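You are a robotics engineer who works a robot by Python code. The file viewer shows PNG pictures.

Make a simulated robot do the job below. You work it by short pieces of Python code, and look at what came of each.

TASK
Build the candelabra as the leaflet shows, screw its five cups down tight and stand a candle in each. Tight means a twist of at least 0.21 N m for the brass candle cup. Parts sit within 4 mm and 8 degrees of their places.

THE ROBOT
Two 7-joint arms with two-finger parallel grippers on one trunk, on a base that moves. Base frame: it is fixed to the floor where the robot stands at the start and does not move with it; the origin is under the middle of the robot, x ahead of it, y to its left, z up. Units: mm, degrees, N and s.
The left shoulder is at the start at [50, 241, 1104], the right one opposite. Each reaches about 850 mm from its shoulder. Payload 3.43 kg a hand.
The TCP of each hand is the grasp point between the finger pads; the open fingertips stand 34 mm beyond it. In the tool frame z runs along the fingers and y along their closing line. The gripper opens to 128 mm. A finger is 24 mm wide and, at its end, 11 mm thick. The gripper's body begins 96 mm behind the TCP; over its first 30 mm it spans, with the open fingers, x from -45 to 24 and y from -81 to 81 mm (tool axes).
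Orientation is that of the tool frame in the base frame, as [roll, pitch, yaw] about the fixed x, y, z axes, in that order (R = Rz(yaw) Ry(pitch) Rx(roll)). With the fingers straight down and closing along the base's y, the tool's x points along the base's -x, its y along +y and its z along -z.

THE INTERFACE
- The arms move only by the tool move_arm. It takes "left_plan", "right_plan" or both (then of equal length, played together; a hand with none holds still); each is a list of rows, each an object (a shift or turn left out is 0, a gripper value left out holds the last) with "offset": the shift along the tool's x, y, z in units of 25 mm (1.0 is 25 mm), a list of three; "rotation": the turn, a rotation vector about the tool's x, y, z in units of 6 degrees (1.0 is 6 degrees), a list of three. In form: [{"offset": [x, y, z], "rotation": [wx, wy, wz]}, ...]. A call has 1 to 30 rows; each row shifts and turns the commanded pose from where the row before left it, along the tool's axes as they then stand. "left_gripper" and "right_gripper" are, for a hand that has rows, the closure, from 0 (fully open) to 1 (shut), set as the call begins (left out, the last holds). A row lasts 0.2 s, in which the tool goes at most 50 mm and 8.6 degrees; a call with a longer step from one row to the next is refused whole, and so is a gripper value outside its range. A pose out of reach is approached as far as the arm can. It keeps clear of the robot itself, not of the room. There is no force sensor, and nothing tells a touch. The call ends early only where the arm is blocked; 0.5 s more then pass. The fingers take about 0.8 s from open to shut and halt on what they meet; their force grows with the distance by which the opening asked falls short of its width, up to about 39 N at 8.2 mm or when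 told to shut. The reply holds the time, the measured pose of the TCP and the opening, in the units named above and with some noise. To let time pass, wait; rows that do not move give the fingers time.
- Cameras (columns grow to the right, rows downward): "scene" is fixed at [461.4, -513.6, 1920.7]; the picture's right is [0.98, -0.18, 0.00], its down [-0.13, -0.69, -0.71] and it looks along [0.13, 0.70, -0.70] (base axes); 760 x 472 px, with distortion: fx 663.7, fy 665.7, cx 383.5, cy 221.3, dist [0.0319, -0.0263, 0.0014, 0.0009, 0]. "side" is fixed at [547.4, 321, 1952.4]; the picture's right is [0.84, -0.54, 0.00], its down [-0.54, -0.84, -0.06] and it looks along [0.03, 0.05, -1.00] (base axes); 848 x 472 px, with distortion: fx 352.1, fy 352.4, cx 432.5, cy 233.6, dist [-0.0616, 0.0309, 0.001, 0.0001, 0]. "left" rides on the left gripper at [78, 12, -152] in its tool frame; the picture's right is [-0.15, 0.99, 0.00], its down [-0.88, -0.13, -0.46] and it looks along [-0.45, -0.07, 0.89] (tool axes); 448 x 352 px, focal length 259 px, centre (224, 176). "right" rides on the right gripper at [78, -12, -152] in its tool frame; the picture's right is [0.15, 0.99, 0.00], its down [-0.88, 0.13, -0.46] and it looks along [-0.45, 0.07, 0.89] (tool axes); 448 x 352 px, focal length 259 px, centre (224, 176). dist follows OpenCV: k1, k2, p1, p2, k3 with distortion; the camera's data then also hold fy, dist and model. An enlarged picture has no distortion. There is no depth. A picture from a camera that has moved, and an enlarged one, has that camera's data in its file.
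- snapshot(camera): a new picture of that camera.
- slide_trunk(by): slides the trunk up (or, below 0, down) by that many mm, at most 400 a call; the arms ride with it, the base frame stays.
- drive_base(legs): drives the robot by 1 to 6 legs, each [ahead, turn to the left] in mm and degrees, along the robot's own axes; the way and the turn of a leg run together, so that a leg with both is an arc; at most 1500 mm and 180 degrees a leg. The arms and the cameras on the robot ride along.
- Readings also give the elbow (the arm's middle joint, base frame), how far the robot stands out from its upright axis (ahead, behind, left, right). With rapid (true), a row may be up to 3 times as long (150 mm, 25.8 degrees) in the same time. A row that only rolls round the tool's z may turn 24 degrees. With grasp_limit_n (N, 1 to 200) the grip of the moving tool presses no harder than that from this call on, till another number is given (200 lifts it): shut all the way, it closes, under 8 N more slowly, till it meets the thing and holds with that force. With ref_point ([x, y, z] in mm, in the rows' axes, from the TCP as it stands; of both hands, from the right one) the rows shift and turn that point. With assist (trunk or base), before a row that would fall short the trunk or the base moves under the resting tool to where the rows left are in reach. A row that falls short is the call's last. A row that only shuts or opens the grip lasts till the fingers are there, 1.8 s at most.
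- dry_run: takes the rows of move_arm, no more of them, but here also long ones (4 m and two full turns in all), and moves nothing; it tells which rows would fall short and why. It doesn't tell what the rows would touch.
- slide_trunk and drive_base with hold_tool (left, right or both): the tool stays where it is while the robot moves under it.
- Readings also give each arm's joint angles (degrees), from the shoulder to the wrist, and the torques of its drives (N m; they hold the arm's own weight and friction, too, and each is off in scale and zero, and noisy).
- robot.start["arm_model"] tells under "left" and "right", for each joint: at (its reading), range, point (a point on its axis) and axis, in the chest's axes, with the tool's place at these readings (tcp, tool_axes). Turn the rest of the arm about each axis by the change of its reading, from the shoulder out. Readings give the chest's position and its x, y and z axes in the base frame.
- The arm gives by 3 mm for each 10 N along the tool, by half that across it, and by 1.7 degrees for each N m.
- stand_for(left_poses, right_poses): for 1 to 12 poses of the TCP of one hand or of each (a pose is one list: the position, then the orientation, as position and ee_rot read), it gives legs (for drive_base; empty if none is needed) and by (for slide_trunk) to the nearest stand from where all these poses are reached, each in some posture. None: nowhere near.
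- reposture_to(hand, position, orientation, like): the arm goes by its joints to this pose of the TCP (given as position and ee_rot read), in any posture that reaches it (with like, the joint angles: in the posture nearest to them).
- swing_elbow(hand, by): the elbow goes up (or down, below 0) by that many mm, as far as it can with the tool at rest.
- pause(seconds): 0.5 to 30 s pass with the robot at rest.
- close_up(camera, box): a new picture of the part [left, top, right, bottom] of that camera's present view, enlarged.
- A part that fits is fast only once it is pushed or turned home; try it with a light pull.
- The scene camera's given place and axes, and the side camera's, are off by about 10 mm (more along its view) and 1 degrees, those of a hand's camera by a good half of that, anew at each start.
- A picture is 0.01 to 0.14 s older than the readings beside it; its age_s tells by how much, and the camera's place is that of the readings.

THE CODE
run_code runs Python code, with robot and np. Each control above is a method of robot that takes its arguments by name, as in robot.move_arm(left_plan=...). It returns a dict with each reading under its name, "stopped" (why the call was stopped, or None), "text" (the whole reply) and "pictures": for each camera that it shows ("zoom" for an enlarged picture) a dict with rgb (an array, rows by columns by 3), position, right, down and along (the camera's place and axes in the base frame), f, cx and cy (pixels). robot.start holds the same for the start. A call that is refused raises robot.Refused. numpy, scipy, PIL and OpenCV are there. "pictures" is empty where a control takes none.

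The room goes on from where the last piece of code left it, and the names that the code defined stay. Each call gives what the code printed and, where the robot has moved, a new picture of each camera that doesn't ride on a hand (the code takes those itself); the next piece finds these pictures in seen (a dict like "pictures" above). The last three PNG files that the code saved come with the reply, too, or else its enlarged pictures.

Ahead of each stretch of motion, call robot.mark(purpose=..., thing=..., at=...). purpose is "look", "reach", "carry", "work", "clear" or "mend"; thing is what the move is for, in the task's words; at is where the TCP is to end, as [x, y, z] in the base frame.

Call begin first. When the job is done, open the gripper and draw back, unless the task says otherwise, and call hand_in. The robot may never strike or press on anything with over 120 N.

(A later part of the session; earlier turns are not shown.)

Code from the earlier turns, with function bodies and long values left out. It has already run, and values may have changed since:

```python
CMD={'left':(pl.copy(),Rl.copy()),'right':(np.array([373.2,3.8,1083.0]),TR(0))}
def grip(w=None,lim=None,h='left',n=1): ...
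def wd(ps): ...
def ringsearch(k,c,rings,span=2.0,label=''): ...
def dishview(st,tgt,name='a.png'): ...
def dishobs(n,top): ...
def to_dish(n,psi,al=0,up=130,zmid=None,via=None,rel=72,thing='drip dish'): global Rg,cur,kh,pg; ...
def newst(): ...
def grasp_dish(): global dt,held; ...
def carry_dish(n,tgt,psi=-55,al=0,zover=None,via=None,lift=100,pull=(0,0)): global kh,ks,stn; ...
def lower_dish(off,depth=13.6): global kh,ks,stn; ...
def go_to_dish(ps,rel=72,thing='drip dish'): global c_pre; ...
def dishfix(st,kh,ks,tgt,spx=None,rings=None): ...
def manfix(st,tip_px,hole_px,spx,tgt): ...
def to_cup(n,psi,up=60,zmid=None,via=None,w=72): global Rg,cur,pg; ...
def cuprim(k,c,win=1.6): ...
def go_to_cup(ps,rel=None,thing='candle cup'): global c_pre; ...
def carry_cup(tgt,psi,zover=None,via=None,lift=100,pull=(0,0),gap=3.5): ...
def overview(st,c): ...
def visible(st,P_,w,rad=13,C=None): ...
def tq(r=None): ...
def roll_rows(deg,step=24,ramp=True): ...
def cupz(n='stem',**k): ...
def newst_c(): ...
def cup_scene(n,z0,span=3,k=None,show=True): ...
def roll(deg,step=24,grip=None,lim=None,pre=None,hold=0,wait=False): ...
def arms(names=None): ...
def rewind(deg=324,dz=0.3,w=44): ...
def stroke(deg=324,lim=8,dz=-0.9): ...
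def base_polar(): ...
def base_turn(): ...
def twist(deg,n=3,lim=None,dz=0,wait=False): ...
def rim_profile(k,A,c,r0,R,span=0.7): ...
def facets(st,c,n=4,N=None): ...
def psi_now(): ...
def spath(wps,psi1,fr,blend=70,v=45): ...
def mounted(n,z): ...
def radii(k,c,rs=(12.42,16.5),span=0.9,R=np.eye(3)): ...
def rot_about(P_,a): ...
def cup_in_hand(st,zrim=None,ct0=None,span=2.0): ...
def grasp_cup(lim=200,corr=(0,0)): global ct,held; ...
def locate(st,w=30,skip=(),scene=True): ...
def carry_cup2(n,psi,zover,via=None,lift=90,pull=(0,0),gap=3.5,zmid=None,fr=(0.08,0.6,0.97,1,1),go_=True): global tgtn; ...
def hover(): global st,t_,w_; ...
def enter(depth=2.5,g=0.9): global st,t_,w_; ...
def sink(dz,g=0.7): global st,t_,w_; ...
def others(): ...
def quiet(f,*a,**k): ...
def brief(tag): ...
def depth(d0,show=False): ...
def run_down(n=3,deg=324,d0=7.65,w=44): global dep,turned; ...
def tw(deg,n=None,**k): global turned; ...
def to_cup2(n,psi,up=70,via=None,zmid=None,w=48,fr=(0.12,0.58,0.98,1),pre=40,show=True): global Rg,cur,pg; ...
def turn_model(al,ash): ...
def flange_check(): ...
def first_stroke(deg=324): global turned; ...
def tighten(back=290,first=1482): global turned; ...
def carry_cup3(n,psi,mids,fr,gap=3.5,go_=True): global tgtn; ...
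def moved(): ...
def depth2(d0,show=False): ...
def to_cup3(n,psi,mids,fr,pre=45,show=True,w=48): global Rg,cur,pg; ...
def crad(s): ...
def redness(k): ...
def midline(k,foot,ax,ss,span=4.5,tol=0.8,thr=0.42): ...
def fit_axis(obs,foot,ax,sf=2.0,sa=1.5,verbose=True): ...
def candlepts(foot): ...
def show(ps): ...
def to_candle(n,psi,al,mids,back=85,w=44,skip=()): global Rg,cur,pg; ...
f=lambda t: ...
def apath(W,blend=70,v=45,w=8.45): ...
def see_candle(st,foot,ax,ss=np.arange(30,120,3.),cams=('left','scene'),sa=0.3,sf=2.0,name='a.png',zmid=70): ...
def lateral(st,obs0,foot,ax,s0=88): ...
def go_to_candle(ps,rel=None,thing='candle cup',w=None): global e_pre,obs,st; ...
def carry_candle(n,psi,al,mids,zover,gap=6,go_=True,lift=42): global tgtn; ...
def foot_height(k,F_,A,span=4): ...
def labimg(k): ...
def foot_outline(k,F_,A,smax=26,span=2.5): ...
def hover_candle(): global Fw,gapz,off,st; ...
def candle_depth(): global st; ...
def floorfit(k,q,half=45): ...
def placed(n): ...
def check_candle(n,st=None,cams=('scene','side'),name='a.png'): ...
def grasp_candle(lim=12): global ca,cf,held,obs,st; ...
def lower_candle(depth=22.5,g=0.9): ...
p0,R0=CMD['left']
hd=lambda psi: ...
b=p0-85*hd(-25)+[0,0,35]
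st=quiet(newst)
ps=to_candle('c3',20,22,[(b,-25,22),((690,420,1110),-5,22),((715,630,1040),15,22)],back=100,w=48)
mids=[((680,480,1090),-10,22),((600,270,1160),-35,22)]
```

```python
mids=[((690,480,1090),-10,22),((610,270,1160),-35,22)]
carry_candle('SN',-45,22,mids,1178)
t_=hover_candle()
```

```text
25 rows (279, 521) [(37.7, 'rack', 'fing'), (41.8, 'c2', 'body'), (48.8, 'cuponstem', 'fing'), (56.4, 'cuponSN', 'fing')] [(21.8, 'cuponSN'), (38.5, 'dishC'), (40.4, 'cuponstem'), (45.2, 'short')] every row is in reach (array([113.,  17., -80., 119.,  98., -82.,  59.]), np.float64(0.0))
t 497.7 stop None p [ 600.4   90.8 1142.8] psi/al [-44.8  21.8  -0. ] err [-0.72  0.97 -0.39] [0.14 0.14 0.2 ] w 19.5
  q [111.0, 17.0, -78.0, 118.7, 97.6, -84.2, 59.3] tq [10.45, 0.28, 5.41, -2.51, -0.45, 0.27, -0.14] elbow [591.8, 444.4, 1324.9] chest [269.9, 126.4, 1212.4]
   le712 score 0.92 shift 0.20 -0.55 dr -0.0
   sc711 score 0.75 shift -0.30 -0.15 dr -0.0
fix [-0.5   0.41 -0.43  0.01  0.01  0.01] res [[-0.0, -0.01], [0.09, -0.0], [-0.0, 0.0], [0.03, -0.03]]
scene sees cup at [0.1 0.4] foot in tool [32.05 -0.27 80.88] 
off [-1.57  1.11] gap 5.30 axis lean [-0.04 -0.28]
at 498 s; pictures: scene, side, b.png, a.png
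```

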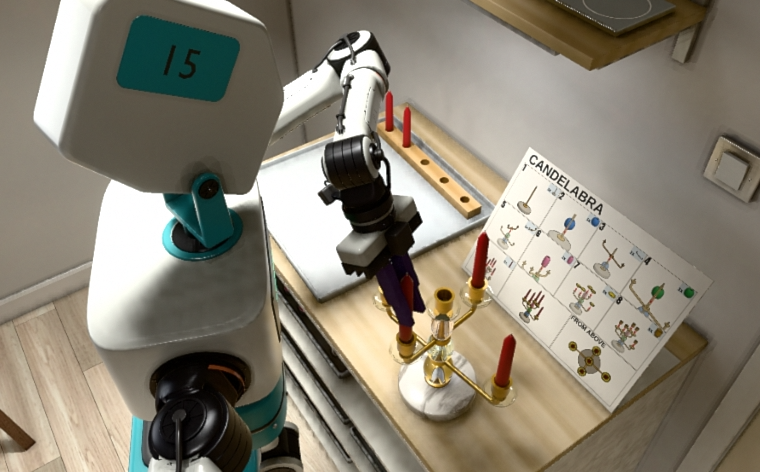

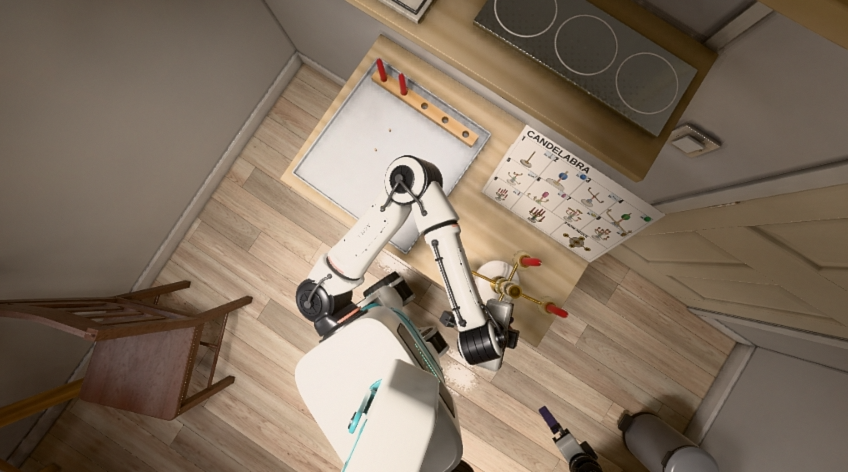

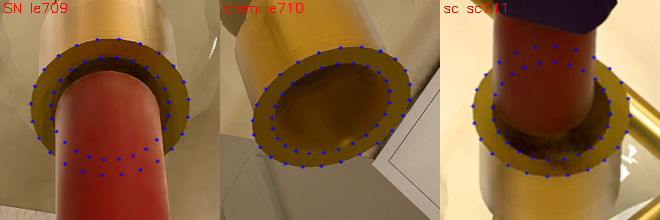

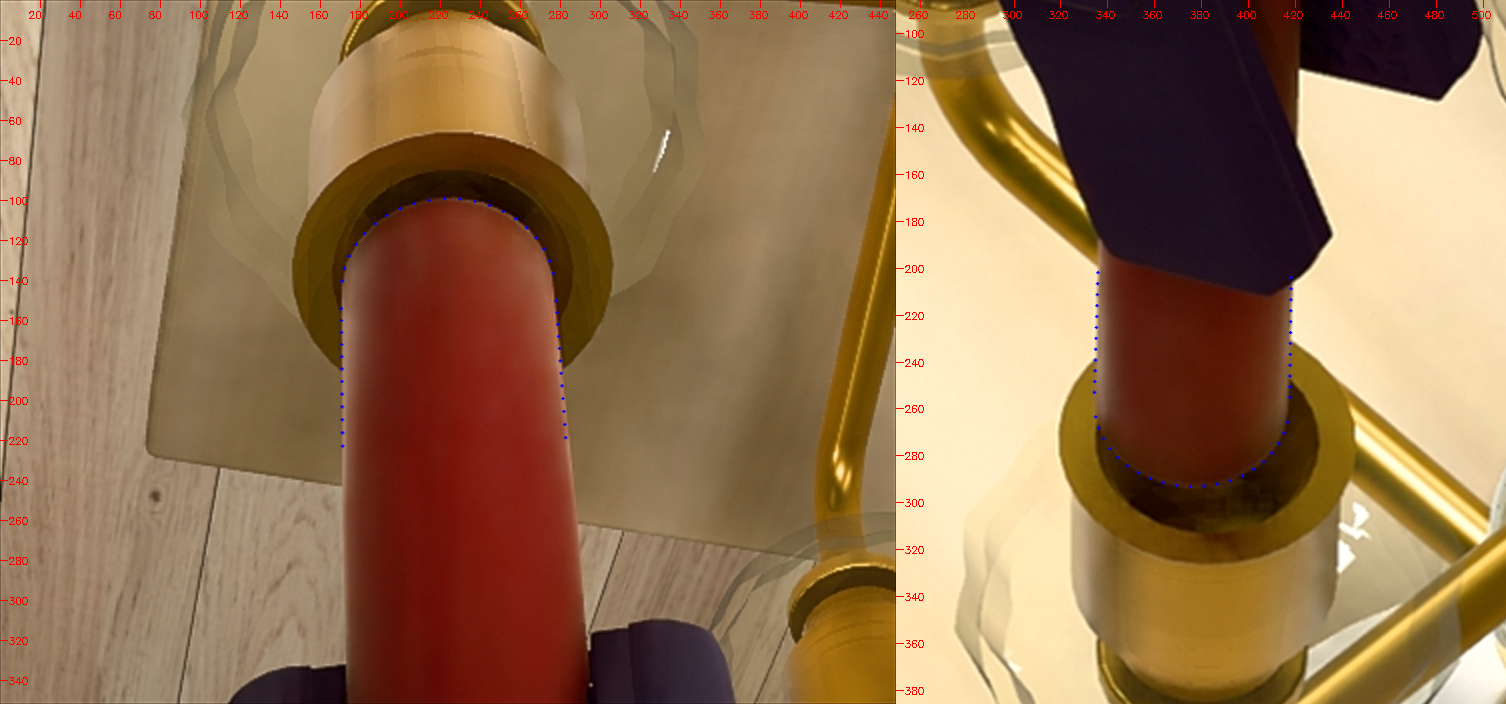

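```python
cf=t_.copy();print(tq())
lower_candle(22.2);candle_depth()
```

```text
[10.45  0.28  5.41 -2.51 -0.45  0.27 -0.14]
t 499.0 stop None p [ 602.    88.7 1118.1] psi/al [-44.76  21.9    0.09] err [-0.58 -0.16  2.35] [ 0.14 -0.    0.23] w 19.1
  q [108.6, 16.8, -80.7, 120.6, 93.6, -82.2, 60.7] tq [9.61, 0.19, 4.23, -1.51, -0.1, 0.18, -0.08] elbow [596.8, 444.9, 1314.1] chest [269.5, 126.5, 1212.6]
depth by reading 19.6, by the rim in the hand camera 18.6, lateral 0.52 tq [ 9.61  0.19  4.23 -1.51 -0.1   0.18 -0.08]
at 499 s; pictures: scene, side, a.png
```

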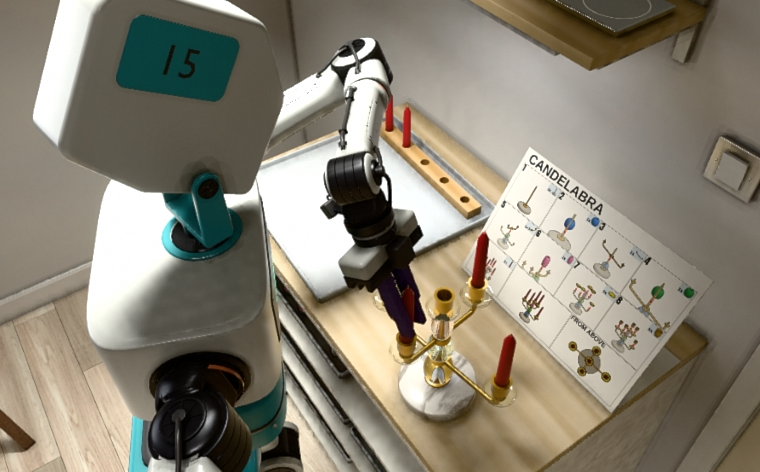

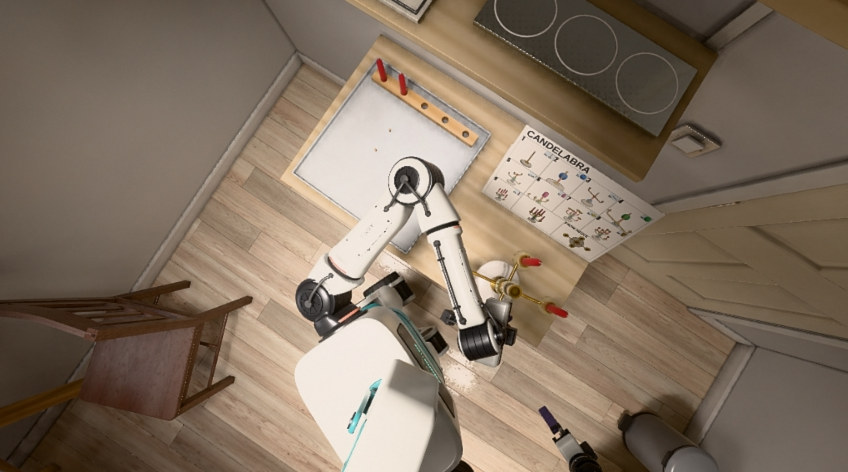

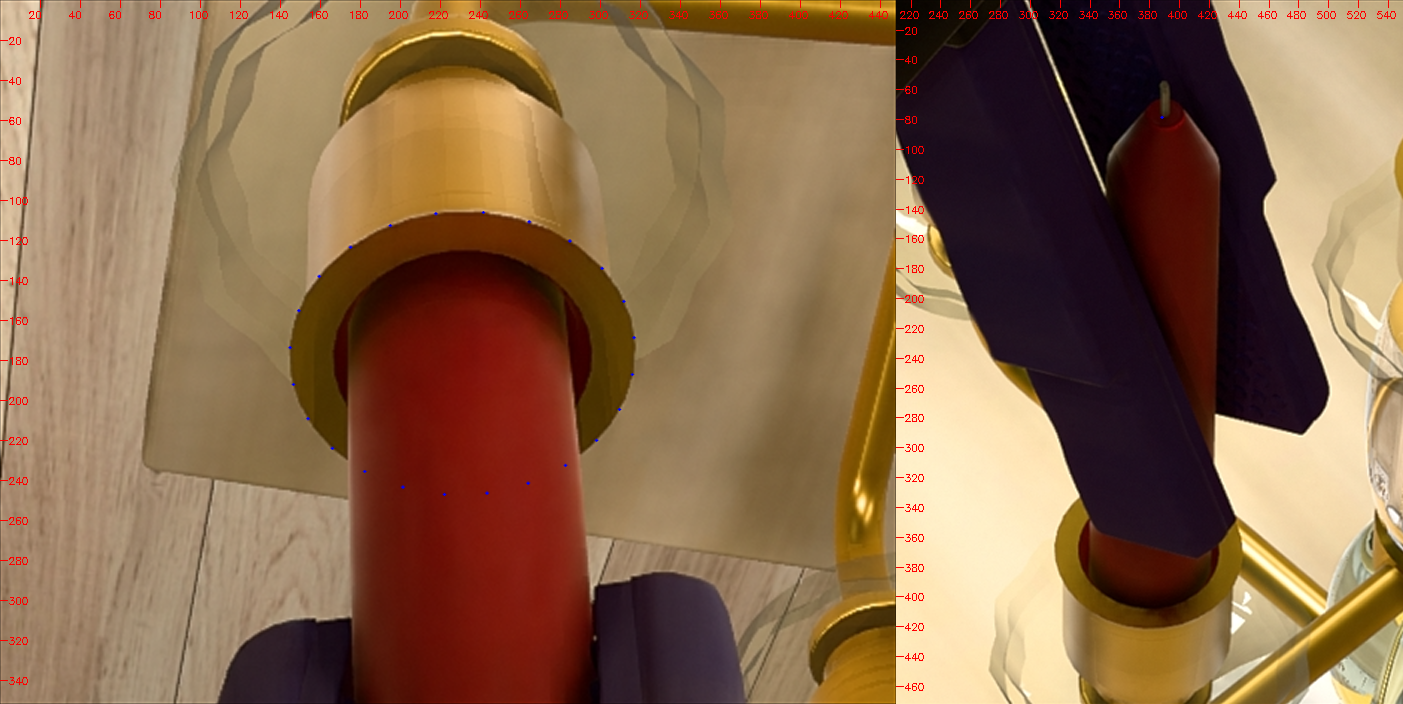

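```python
placed('SN')
p0,R0=CMD['left']
b=p0-72*hd(-45)+[0,0,65]
robot.mark(purpose='clear',thing='candle',at=b.tolist());grip(48)
st=quiet(newst);_=check_candle('SN',st,('left','scene'))
ps=to_candle('c2',28,25,[(b,-45,22),((640,370,1150),-15,22),((675,680,1045),20,25)],back=100,w=48);show(ps)
```

```text
t 499.8 stop None p [ 600.6   87.7 1115.3] psi/al [-44.86  22.     0.09] err [-1.98 -1.16 -0.45] [ 0.07 -0.07  0.13] w 48.4
  q [108.3, 16.8, -81.0, 120.9, 93.2, -82.0, 60.9] tq [10.63, 0.79, 5.52, -1.81, -0.37, 0.13, -0.09] elbow [596.7, 446.5, 1309.4] chest [269.8, 126.4, 1212.4]
  fit [('le715', 22, 0.01, 0.12, -0.36), ('sc716', 6, -0.02, 0.17, -0.55)] lean [-0.03 -0.56]
SN foot off [0.11 0.02] lean [-0.03 -0.56]
[(31.1, 'c1', 'fing'), (35.0, 'rack', 'fing'), (110.8, 'rim', 'fing')] (array([ 44.,  75., -45.,  65.,  74., -61.,  15.]), np.float64(0.0)) (536, 536)
24 rows (275, 520) [(13.9, 'candleSN', 'fing'), (14.3, 'c2', 'fing'), (27.7, 'cuponstem', 'fing'), (29.0, 'dishC', 'fing')]  every row is in reach
later [(26.2, 'candleSN', 'fing'), (32.2, 'c1', 'fing'), (56.5, 'rack', 'fing'), (67.5, 'cuponstem', 'fing')]
[([598.0, 93.0, 1121.0], -45.0, 22.0, 332), ([587.0, 105.0, 1136.0], -45.0, 22.0, 323), ([569.0, 124.0, 1159.0], -45.0, 22.0, 312), ([563.0, 162.0, 1175.0], -42.0, 22.0, 296), ([576.0, 204.0, 1172.0], -37.0, 22.0, 284), ([592.0, 244.0, 1167.0], -31.0, 22.0, 277), ([607.0, 284.0, 1161.0], -26.0, 22.0, 275), ([622.0, 325.0, 1156.0], -21.0, 22.0, 278), ([635.0, 366.0, 1148.0], -16.0, 22.0, 281), ([643.0, 407.0, 1137.0], -11.0, 22.0, 285), ([649.0, 448.0, 1123.0], -6.0, 23.0, 289), ([653.0, 489.0, 1110.0], -2.0, 23.0, 298), ([658.0, 530.0, 1096.0], 3.0, 24.0, 310), ([663.0, 571.0, 1082.0], 8.0, 24.0, 327), ([667.0, 612.0, 1068.0], 12.0, 24.0, 348), ([673.0, 653.0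, 1054.0], 17.0, 25.0, 372), ([683.0, 694.0, 1040.0], 21.0, 25.0, 401), ([696.0, 733.0, 1026.0], 24.0, 25.0, 436), ([710.0, 766.0, 1013.0], 26.0, 25.0, 468), ([720.0, 784.0, 999.0], 28.0, 25.0, 487), ([728.0, 793.0, 984.0], 28.0, 25.0, 499), ([735.0, 797.0, 967.0], 28.0, 25.0, 508), ([742.0, 801.0, 950.0], 28.0, 25.0, 516), ([745.0, 803.0, 942.0], 28.0, 25.0, 520)]
at 500 s; pictures: scene, side, a.png
```

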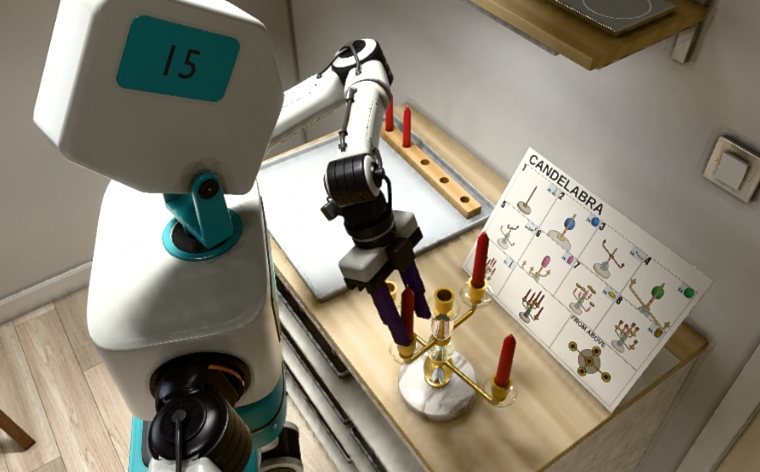

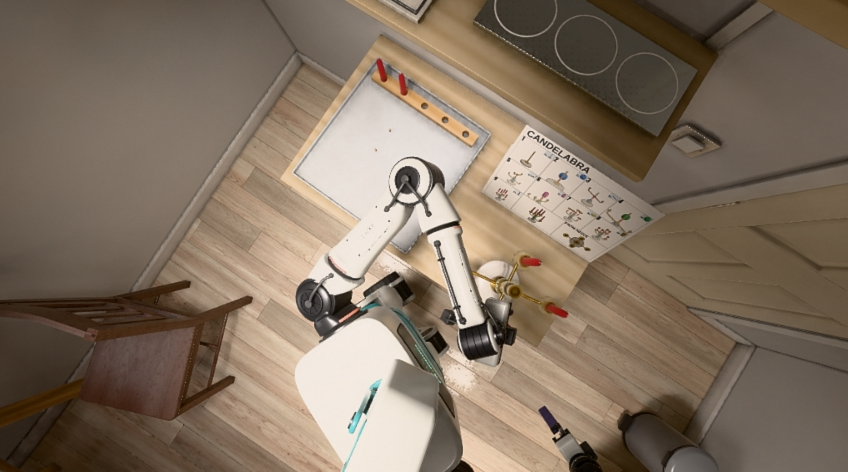

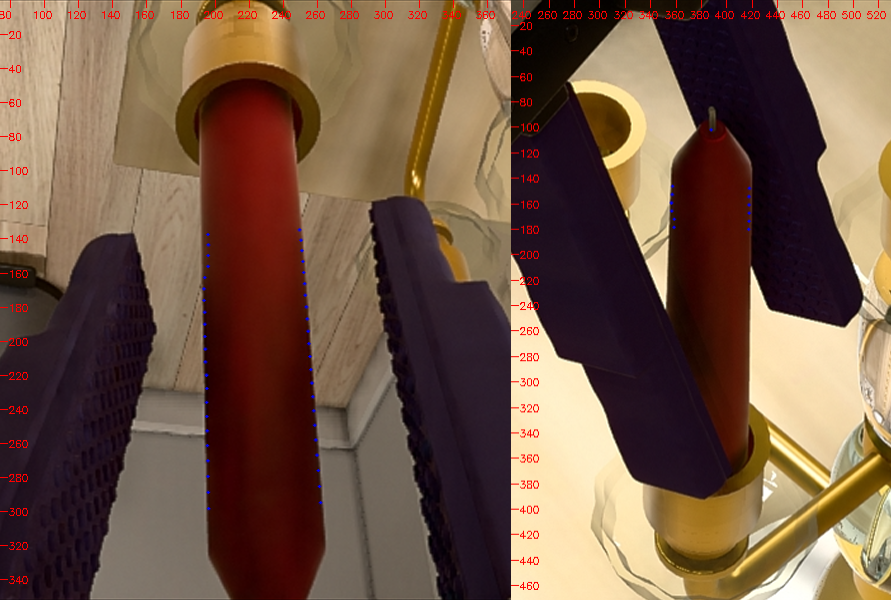

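```python
go_to_candle(ps);_=check_candle('SN',name='b.png')
SKIP=['LR','SF','SN'];moved()
```

```text
t 505.0 stop None p [744.  803.5 942.3] psi/al [28.1 24.9  0. ] err [-1.46  0.62  0.11] [-0.05  0.09  0.1 ] w 48.4
  q [77.8, 81.5, -86.8, 70.4, 83.6, -57.2, 18.4] tq [8.11, 2.11, 6.01, 0.1, -0.21, 0.48, -0.06] elbow [371.5, 675.0, 1204.1] chest [268.9, 126.2, 1216.0]
M120 rebase [ 0.    0.02 -0.07 -0.   -0.    0.  ] st-cmd [-0.75  0.62  0.32]
  fit [('le717', 30, 0.0, 0.04, -0.35)] lean [ 0.06 -0.15]
candle in tool [-0.56  0.3  30.52]
  fit [('sc719', 25, 0.01, 0.07, -0.4), ('si720', 19, -0.02, 0.12, -0.38)] lean [ 0.13 -0.52]
SN foot off [-0.31  0.01] lean [ 0.13 -0.52]
moved {'LL': [0.3, 0.2], 'stem': [0.2, 0.1]}
at 505 s; pictures: scene, side, a.png, b.png
```

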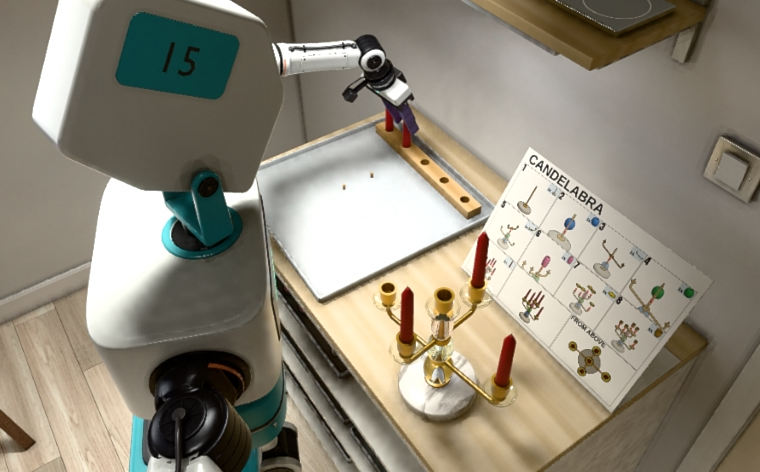

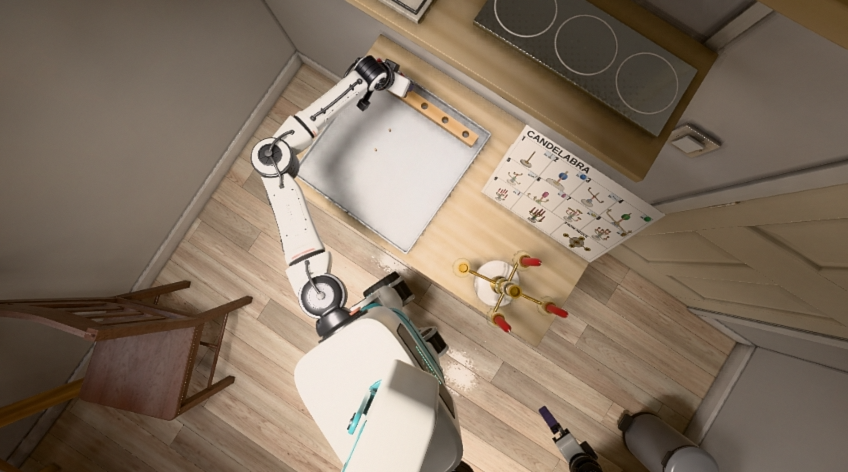

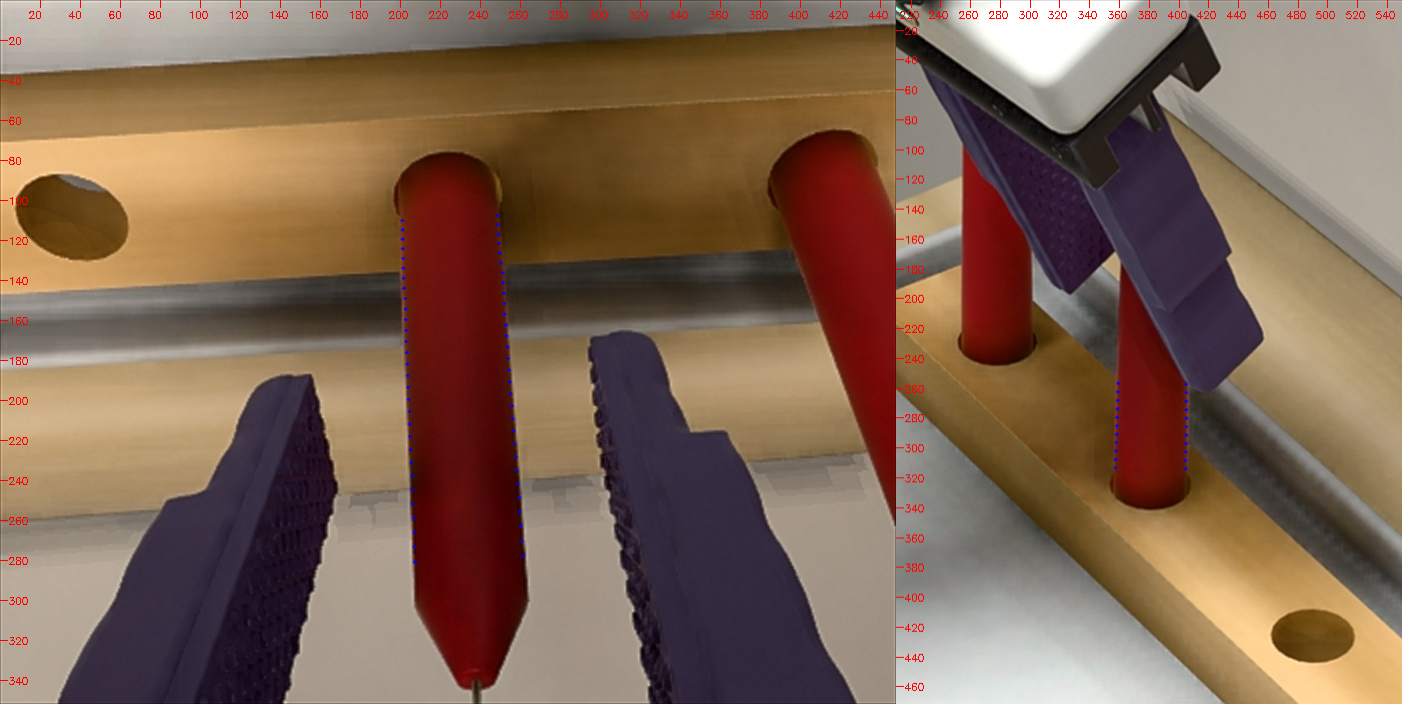

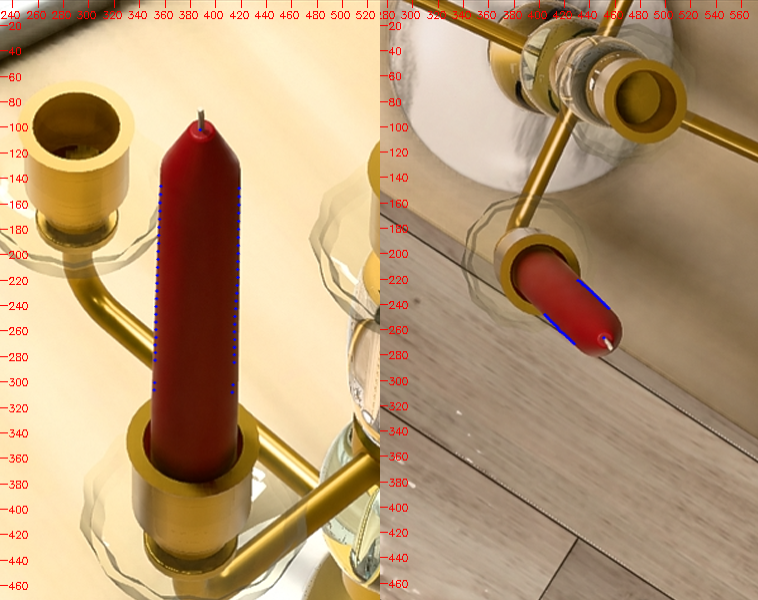

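```python
e_pre=np.array([-0.5,-0.2,30.3])
grasp_candle()
mids=[((680,520,1115),-10,25),((635,260,1200),-46,25)]
carry_candle('stem',-55,25,mids,1212,go_=False)
```

```text
t 505.9 stop None p [757.1 807.1 916.4] psi/al [28.1 24.9  0. ] err [-0.02 -1.83  1.59] [-0.04  0.09  0.1 ] w 48.4
  q [74.8, 77.5, -87.4, 64.4, 85.5, -53.4, 16.3] tq [9.11, 2.98, 5.69, -0.18, -0.24, 0.44, -0.03] elbow [390.7, 667.3, 1193.9] chest [269.0, 126.2, 1216.0]
  fit [('le723', 30, 0.0, 0.03, -0.31)] lean [ 0.07 -0.17]
before closing [0.49 1.42 1.1 ]
t 506.2 stop None p [756.  810.  916.3] psi/al [28.1 24.9  0. ] err [-0.68  0.15  1.38] [-0.05  0.08  0.11] w 48.4
  q [74.7, 77.6, -87.4, 64.3, 85.5, -53.4, 16.1] tq [9.05, 3.42, 5.81, -0.47, -0.07, 0.47, -0.17] elbow [390.7, 667.3, 1193.9] chest [268.9, 126.2, 1216.0]
t 508.8 stop None p [755.9 810.1 916.3] psi/al [28.1 24.9  0. ] err [-0.78  0.25  1.38] [-0.05  0.08  0.11] w 19.3
  q [74.7, 77.6, -87.4, 64.3, 85.6, -53.3, 16.1] tq [9.26, 2.91, 5.93, -0.43, -0.08, 0.41, -0.13] elbow [390.7, 667.3, 1193.9] chest [268.9, 126.2, 1216.0]
foot in tool [37.31 -0.1  79.58] w 19.3
25 rows (306, 537) [(38.0, 'rack', 'fing'), (44.3, 'c1', 'fing'), (48.6, 'candleSN', 'fing'), (48.7, 'candleSF', 'fing')] [(22.0, 'cuponstem'), (47.6, 'stem'), (49.6, 'dishC'), (50.5, 'rack')] every row is in reach (array([102.,  26., -69., 110.,  97., -89.,  32.]), np.float64(0.0))
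[([757.0, 810.0, 924.0], 28.0, 25.0, 537), ([757.0, 810.0, 938.0], 28.0, 25.0, 535), ([757.0, 810.0, 955.0], 28.0, 25.0, 533), ([755.0, 805.0, 984.0], 28.0, 25.0, 526), ([746.0, 769.0, 1005.0], 23.0, 25.0, 497), ([735.0, 729.0, 1023.0], 17.0, 25.0, 465), ([725.0, 689.0, 1041.0], 12.0, 25.0, 435), ([714.0, 649.0, 1058.0], 7.0, 25.0, 408), ([704.0, 609.0, 1076.0], 2.0, 25.0, 382), ([693.0, 569.0, 1093.0], -4.0, 25.0, 360), ([683.0, 528.0, 1110.0], -9.0, 25.0, 340), ([674.0, 487.0, 1126.0], -15.0, 25.0, 325), ([667.0, 445.0, 1140.0], -20.0, 25.0, 314), ([660.0, 403.0, 1153.0], -26.0, 25.0, 308), ([652.0, 360.0, 1167.0], -32.0, 25.0, 306), ([645.0, 318.0, 1181.0], -38.0, 25.0, 310), ([641.0, 276.0, 1193.0], -44.0, 25.0, 320), ([643.0, 240.0, 1200.0], -47.0, 25.0, 333), ([650.0, 206.0, 1205.0], -50.0, 25.0, 350), ([660.0, 173.0, 1208.0], -52.0, 25.0, 370), ([669.0, 141.0, 1211.0], -54.0, 25.0, 391), ([671.0, 132.0, 1198.0], -55.0, 25.0, 390), ([671.0, 132.0, 1188.0], -55.0, 25.0, 386), ([671.0, 132.0, 1181.0], -55.0, 25.0, 382), ([671.0, 132.0, 1181.0], -55.0, 25.0, 382)]
at 509 s; pictures: scene, side, a.png
```

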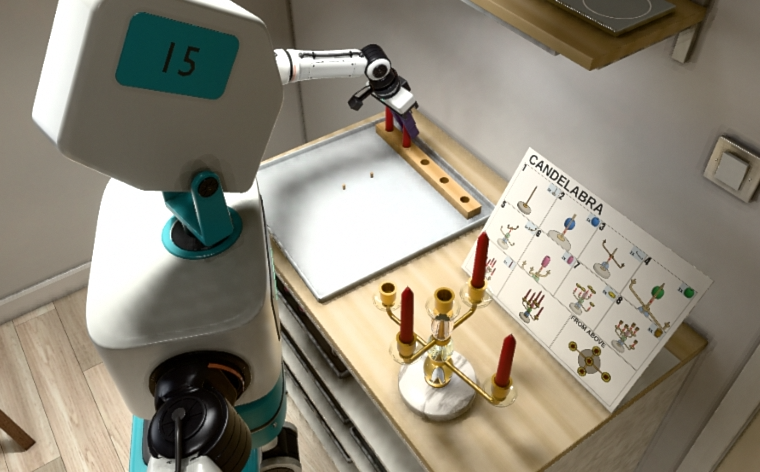

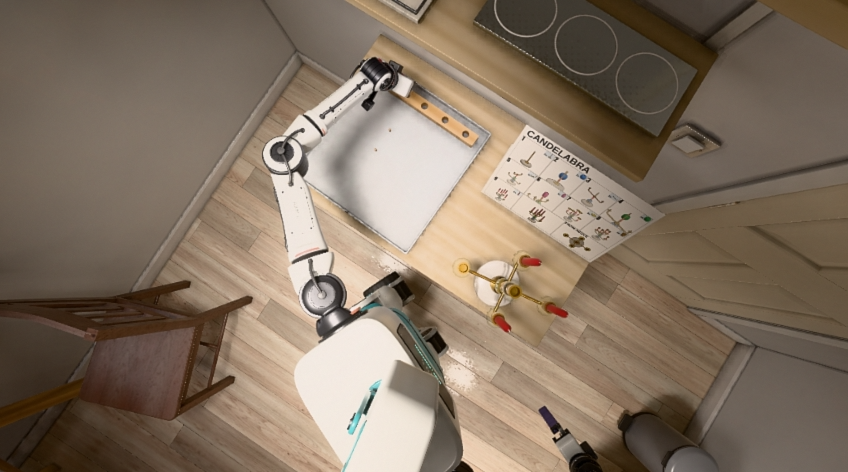

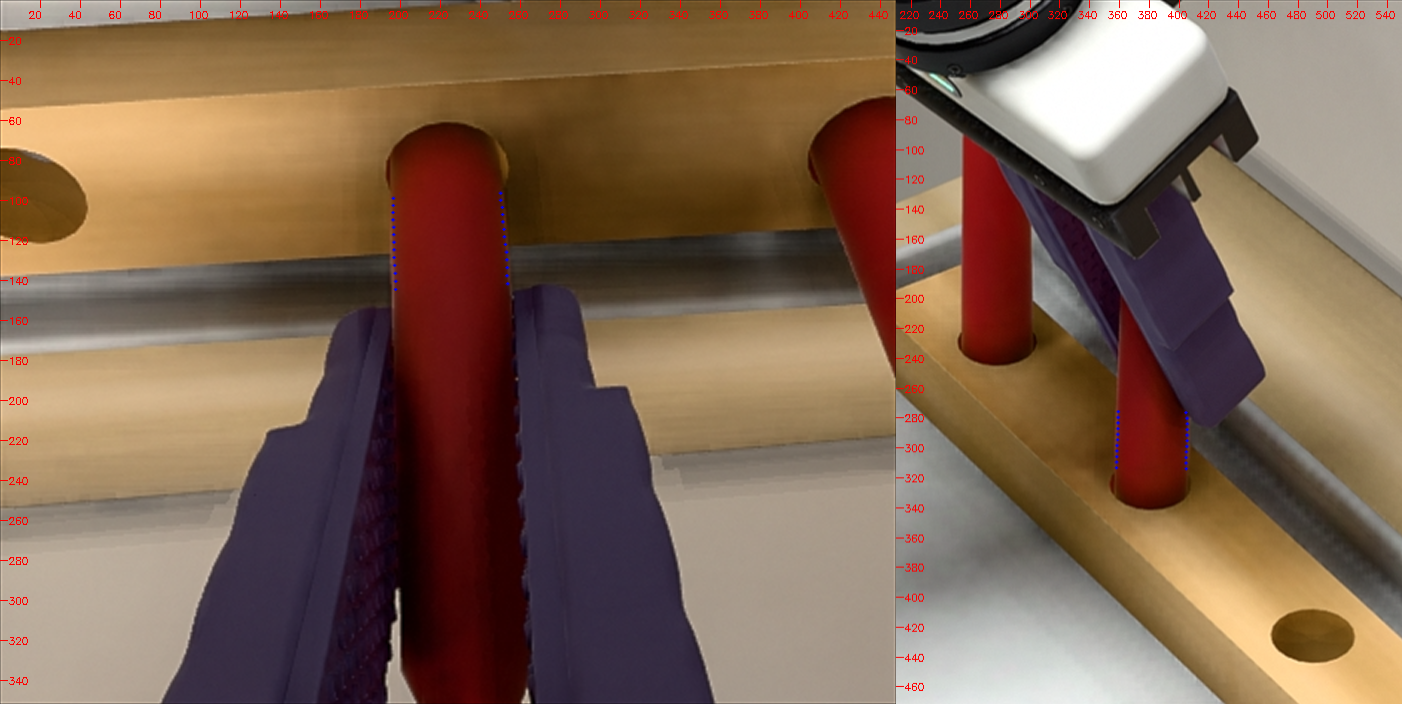

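```python
carry_candle('stem',-55,25,mids,1212)
t_=hover_candle()
```

```text
25 rows (306, 537) [(38.0, 'rack', 'fing'), (44.3, 'c1', 'fing'), (48.6, 'candleSN', 'fing'), (48.7, 'candleSF', 'fing')] [(22.0, 'cuponstem'), (47.6, 'stem'), (49.6, 'dishC'), (50.5, 'rack')] every row is in reach (array([102.,  26., -69., 110.,  97., -89.,  32.]), np.float64(0.0))
t 514.2 stop None p [ 671.5  131.8 1180.6] psi/al [-54.83  25.3   -0.27] err [ 0.03 -0.12 -0.19] [-0.4   0.05  0.17] w 19.4
  q [105.0, 26.8, -72.0, 110.1, 98.8, -86.2, 31.4] tq [11.64, -0.21, 5.95, -2.34, -0.27, 0.35, -0.14] elbow [585.9, 496.3, 1296.0] chest [268.9, 126.8, 1215.1]
   le728 score 0.92 shift -0.30 -0.05 dr -0.1
   sc727 score 0.80 shift 0.95 -0.85 dr -0.0
fix [-1.3  -0.52 -0.87 -0.01  0.03  0.  ] res [[-0.05, -0.03], [-0.0, 0.01], [-0.05, -0.01]]
scene sees cup at [0.15 0.1 ] foot in tool [37.19  0.16 80.26] 
off [-0.72 -1.24] gap 5.12 axis lean [0.08 0.31]
at 514 s; pictures: scene, side, b.png, a.png
```

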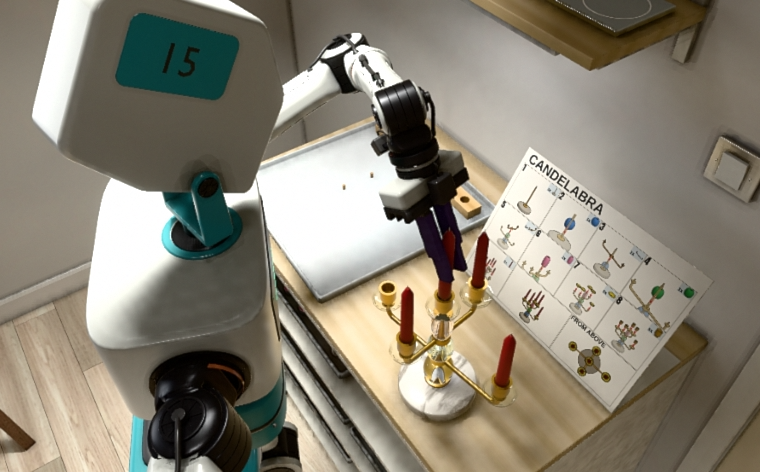

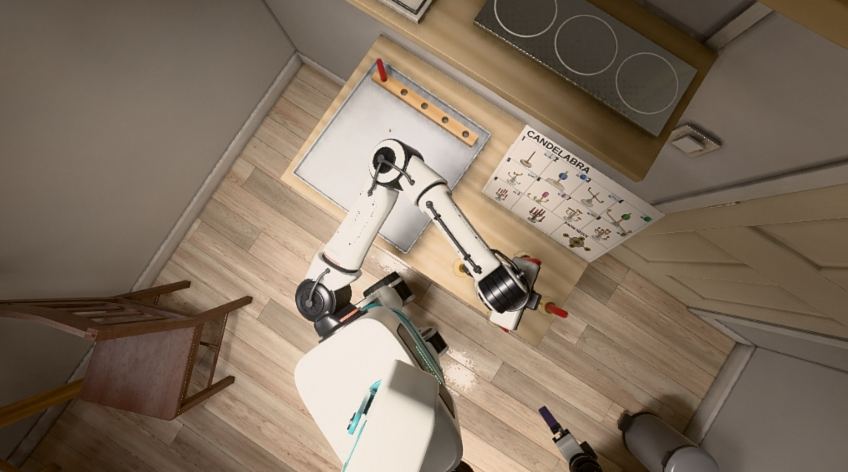

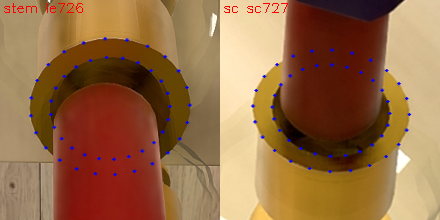

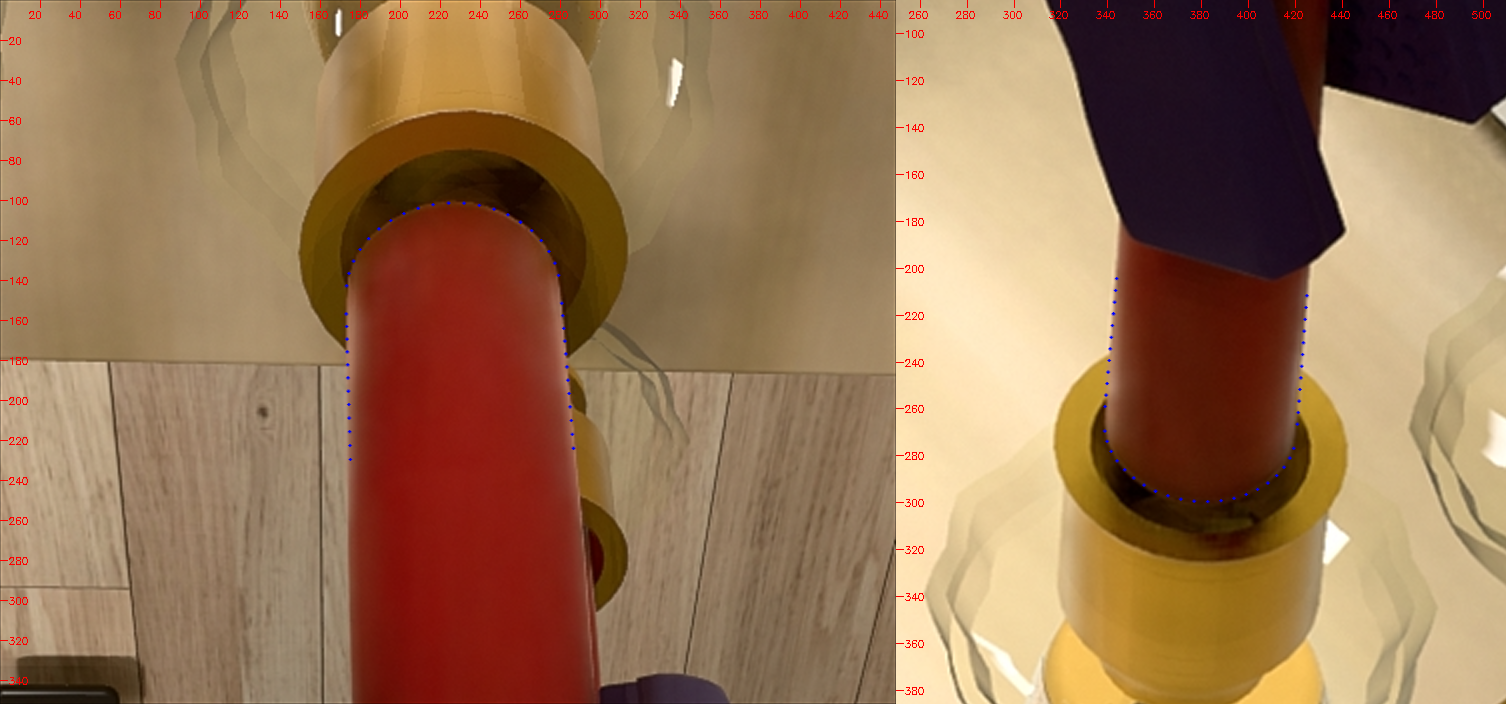

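```python
cf=t_.copy();print(tq())
lower_candle(22.3);candle_depth()
```

```text
[11.64 -0.21  5.95 -2.34 -0.27  0.35 -0.14]
t 515.7 stop None p [ 672.5  134.4 1155.2] psi/al [-54.79  25.4   -0.18] err [0.31 1.4  1.78] [-0.42 -0.09  0.21] w 19.4
  q [103.0, 28.2, -74.4, 113.0, 96.1, -83.4, 32.1] tq [10.86, -0.13, 4.07, -1.36, 0.17, -0.12, -0.15] elbow [585.5, 505.6, 1285.1] chest [268.4, 126.1, 1215.9]
depth by reading 19.6, by the rim in the hand camera 20.4, lateral -0.60 tq [10.86 -0.13  4.07 -1.36  0.17 -0.12 -0.15]
at 516 s; pictures: scene, side, a.png
```

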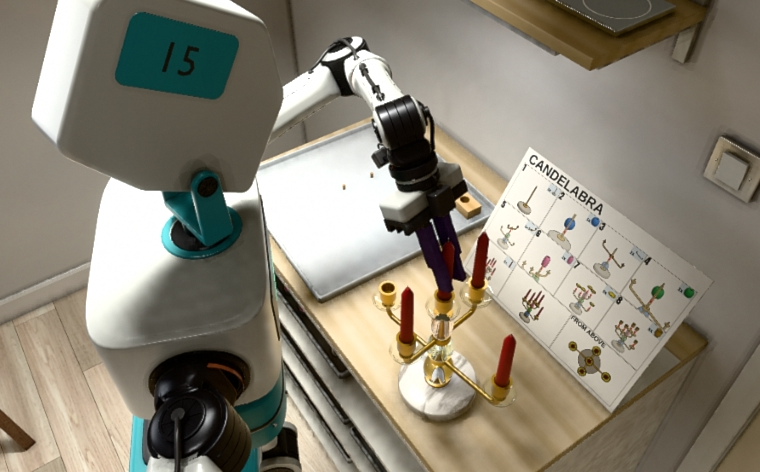

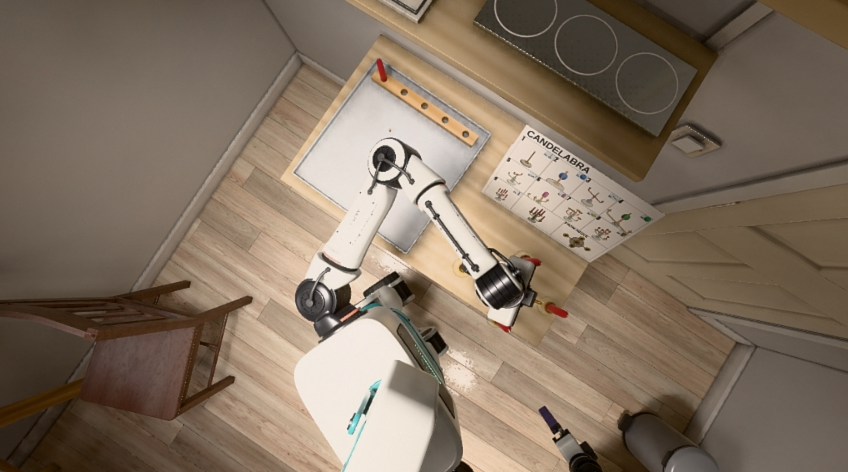

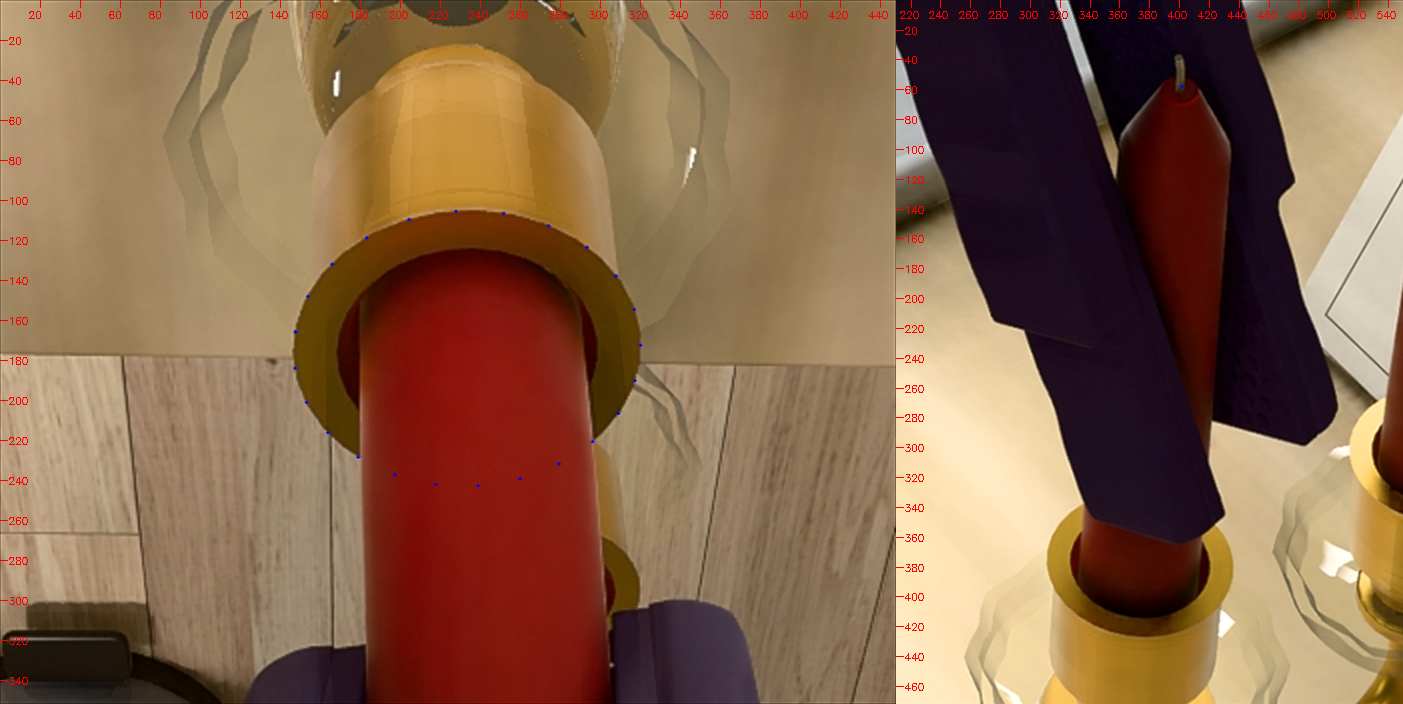

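```python
placed('stem')
p0,R0=CMD['left']
b=p0-95*hd(-55)+[0,0,30]
robot.mark(purpose='clear',thing='candle',at=b.tolist());grip(48)
st=quiet(newst);_=check_candle('stem',st,('left','scene'))
ps=to_candle('c1',40,30,[(b,-55,25),((645,440,1140),-20,26),((645,730,1045),28,30)],back=100,w=48);show(ps)
```

```text
t 516.4 stop None p [ 671.8  132.8 1153.5] psi/al [-54.77  25.     0.27] err [-0.39 -0.2   0.08] [ 0.16 -0.23  0.22] w 48.5
  q [103.1, 27.9, -74.7, 113.1, 95.9, -83.6, 32.3] tq [11.33, -0.82, 5.93, -2.09, -0.32, 0.36, -0.14] elbow [585.4, 502.4, 1283.5] chest [268.6, 126.2, 1215.7]
  fit [('le731', 30, 0.01, 0.06, -0.24), ('sc732', 3, -0.0, 0.04, -0.74)] lean [0.08 0.1 ]
stem foot off [0.28 0.12] lean [0.08 0.1 ]
[(33.2, 'rack', 'fing'), (46.5, 'rim', 'fing'), (157.6, 'peg2', 'fing')] (array([ 38.,  76., -40.,  58.,  72., -55.,  19.]), np.float64(0.0)) (554, 554)
23 rows (284, 536) [(12.7, 'candlestem', 'fing'), (14.5, 'c1', 'fing'), (31.5, 'candleSF', 'fing'), (32.0, 'cuponstem', 'fing')]  every row is in reach
later [(44.4, 'candlestem', 'fing'), (55.3, 'rack', 'fing'), (60.7, 'candleSF', 'fing'), (61.4, 'candleSN', 'fing')]
[([667.0, 140.0, 1156.0], -55.0, 25.0, 365), ([655.0, 158.0, 1163.0], -55.0, 25.0, 351), ([635.0, 188.0, 1173.0], -55.0, 25.0, 331), ([623.0, 230.0, 1178.0], -52.0, 25.0, 310), ([625.0, 275.0, 1171.0], -45.0, 25.0, 295), ([631.0, 318.0, 1163.0], -39.0, 25.0, 287), ([636.0, 362.0, 1155.0], -32.0, 26.0, 284), ([640.0, 406.0, 1146.0], -25.0, 26.0, 286), ([644.0, 450.0, 1135.0], -18.0, 26.0, 289), ([645.0, 493.0, 1123.0], -11.0, 27.0, 294), ([645.0, 536.0, 1109.0], -4.0, 27.0, 301), ([645.0, 578.0, 1095.0], 3.0, 28.0, 313), ([645.0, 621.0, 1081.0], 10.0, 29.0, 328), ([645.0, 664.0, 1067.0], 17.0, 29.0, 347), ([647.0, 706.0, 1053.0], 24.0, 30.0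, 371), ([654.0, 748.0, 1038.0], 30.0, 30.0, 401), ([666.0, 789.0, 1024.0], 34.0, 30.0, 437), ([679.0, 826.0, 1011.0], 37.0, 30.0, 472), ([688.0, 847.0, 997.0], 40.0, 30.0, 493), ([696.0, 858.0, 982.0], 40.0, 30.0, 508), ([704.0, 865.0, 966.0], 40.0, 30.0, 519), ([711.0, 872.0, 949.0], 40.0, 30.0, 530), ([715.0, 875.0, 941.0], 40.0, 30.0, 536)]
at 516 s; pictures: scene, side, a.png
```

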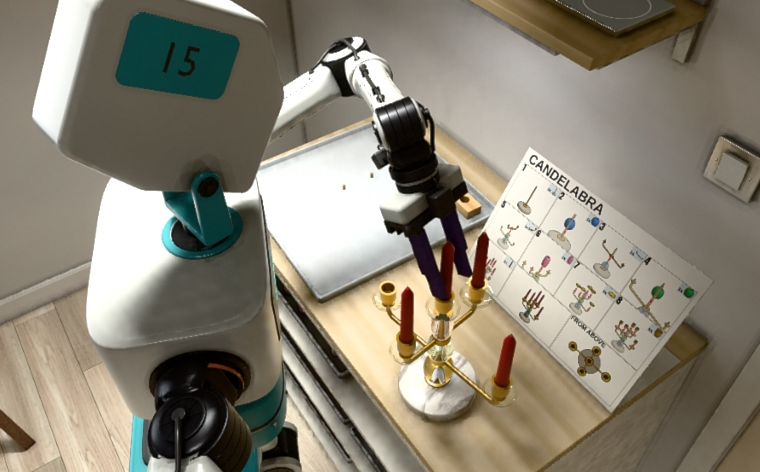

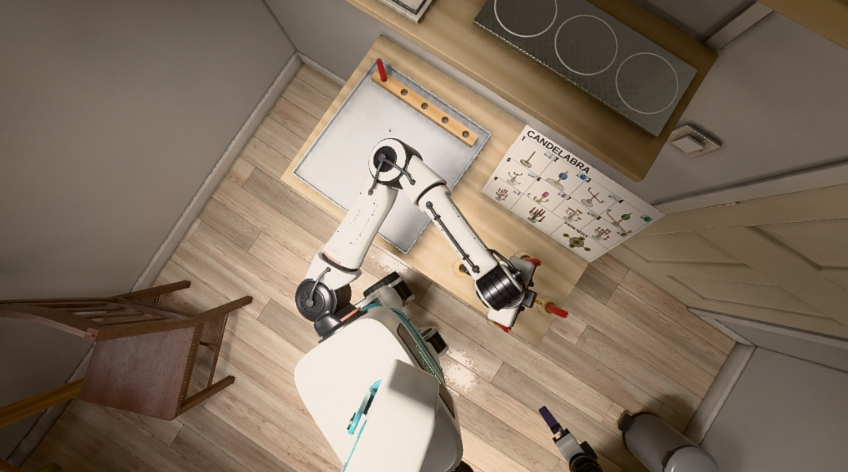

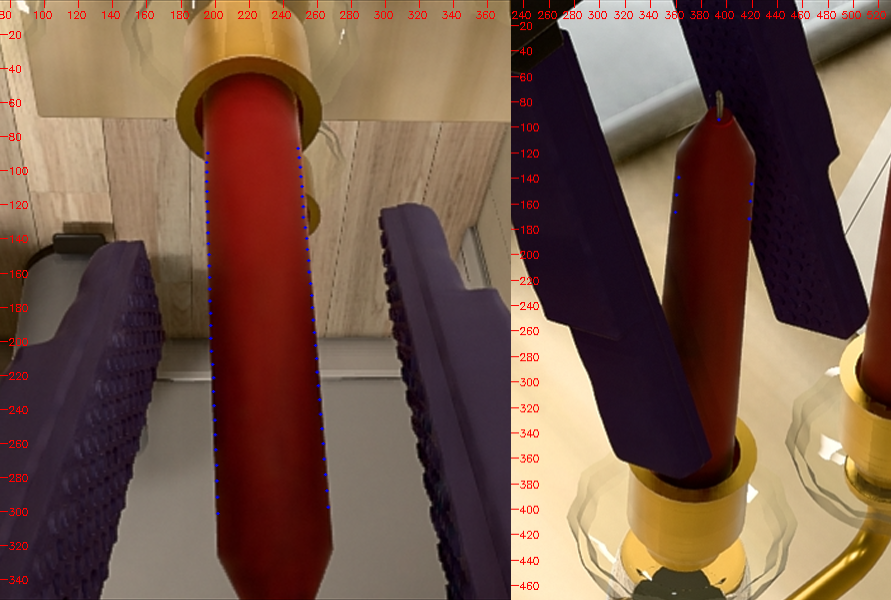

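```python
go_to_candle(ps);_=check_candle('stem',name='b.png')
SKIP=['LR','SF','SN','stem'];moved()
```

```text
t 521.5 stop None p [714.  875.4 940.6] psi/al [40.05 30.    0.09] err [-0.69  0.86 -0.38] [0.07 0.06 0.05] w 48.5
  q [74.5, 84.1, -87.2, 64.7, 81.8, -49.9, 24.4] tq [7.61, 3.05, 5.71, -0.42, -0.13, 0.56, -0.15] elbow [357.7, 673.6, 1203.4] chest [268.8, 126.4, 1218.6]
M126 rebase [-0.04  0.04  0.    0.   -0.    0.  ] st-cmd [-0.04  0.62  0.43]
  fit [('le733', 30, 0.0, 0.04, -0.29)] lean [ 0.04 -0.05]
candle in tool [ 0.37  0.42 30.29]
  fit [('sc735', 27, 0.03, 0.13, -0.31), ('si736', 20, 0.0, 0.04, -0.4)] lean [0.23 0.26]
stem foot off [-0.3  0.1] lean [0.23 0.26]
moved {'LL': [0.3, 0.2]}
at 521 s; pictures: scene, side, a.png, b.png
```

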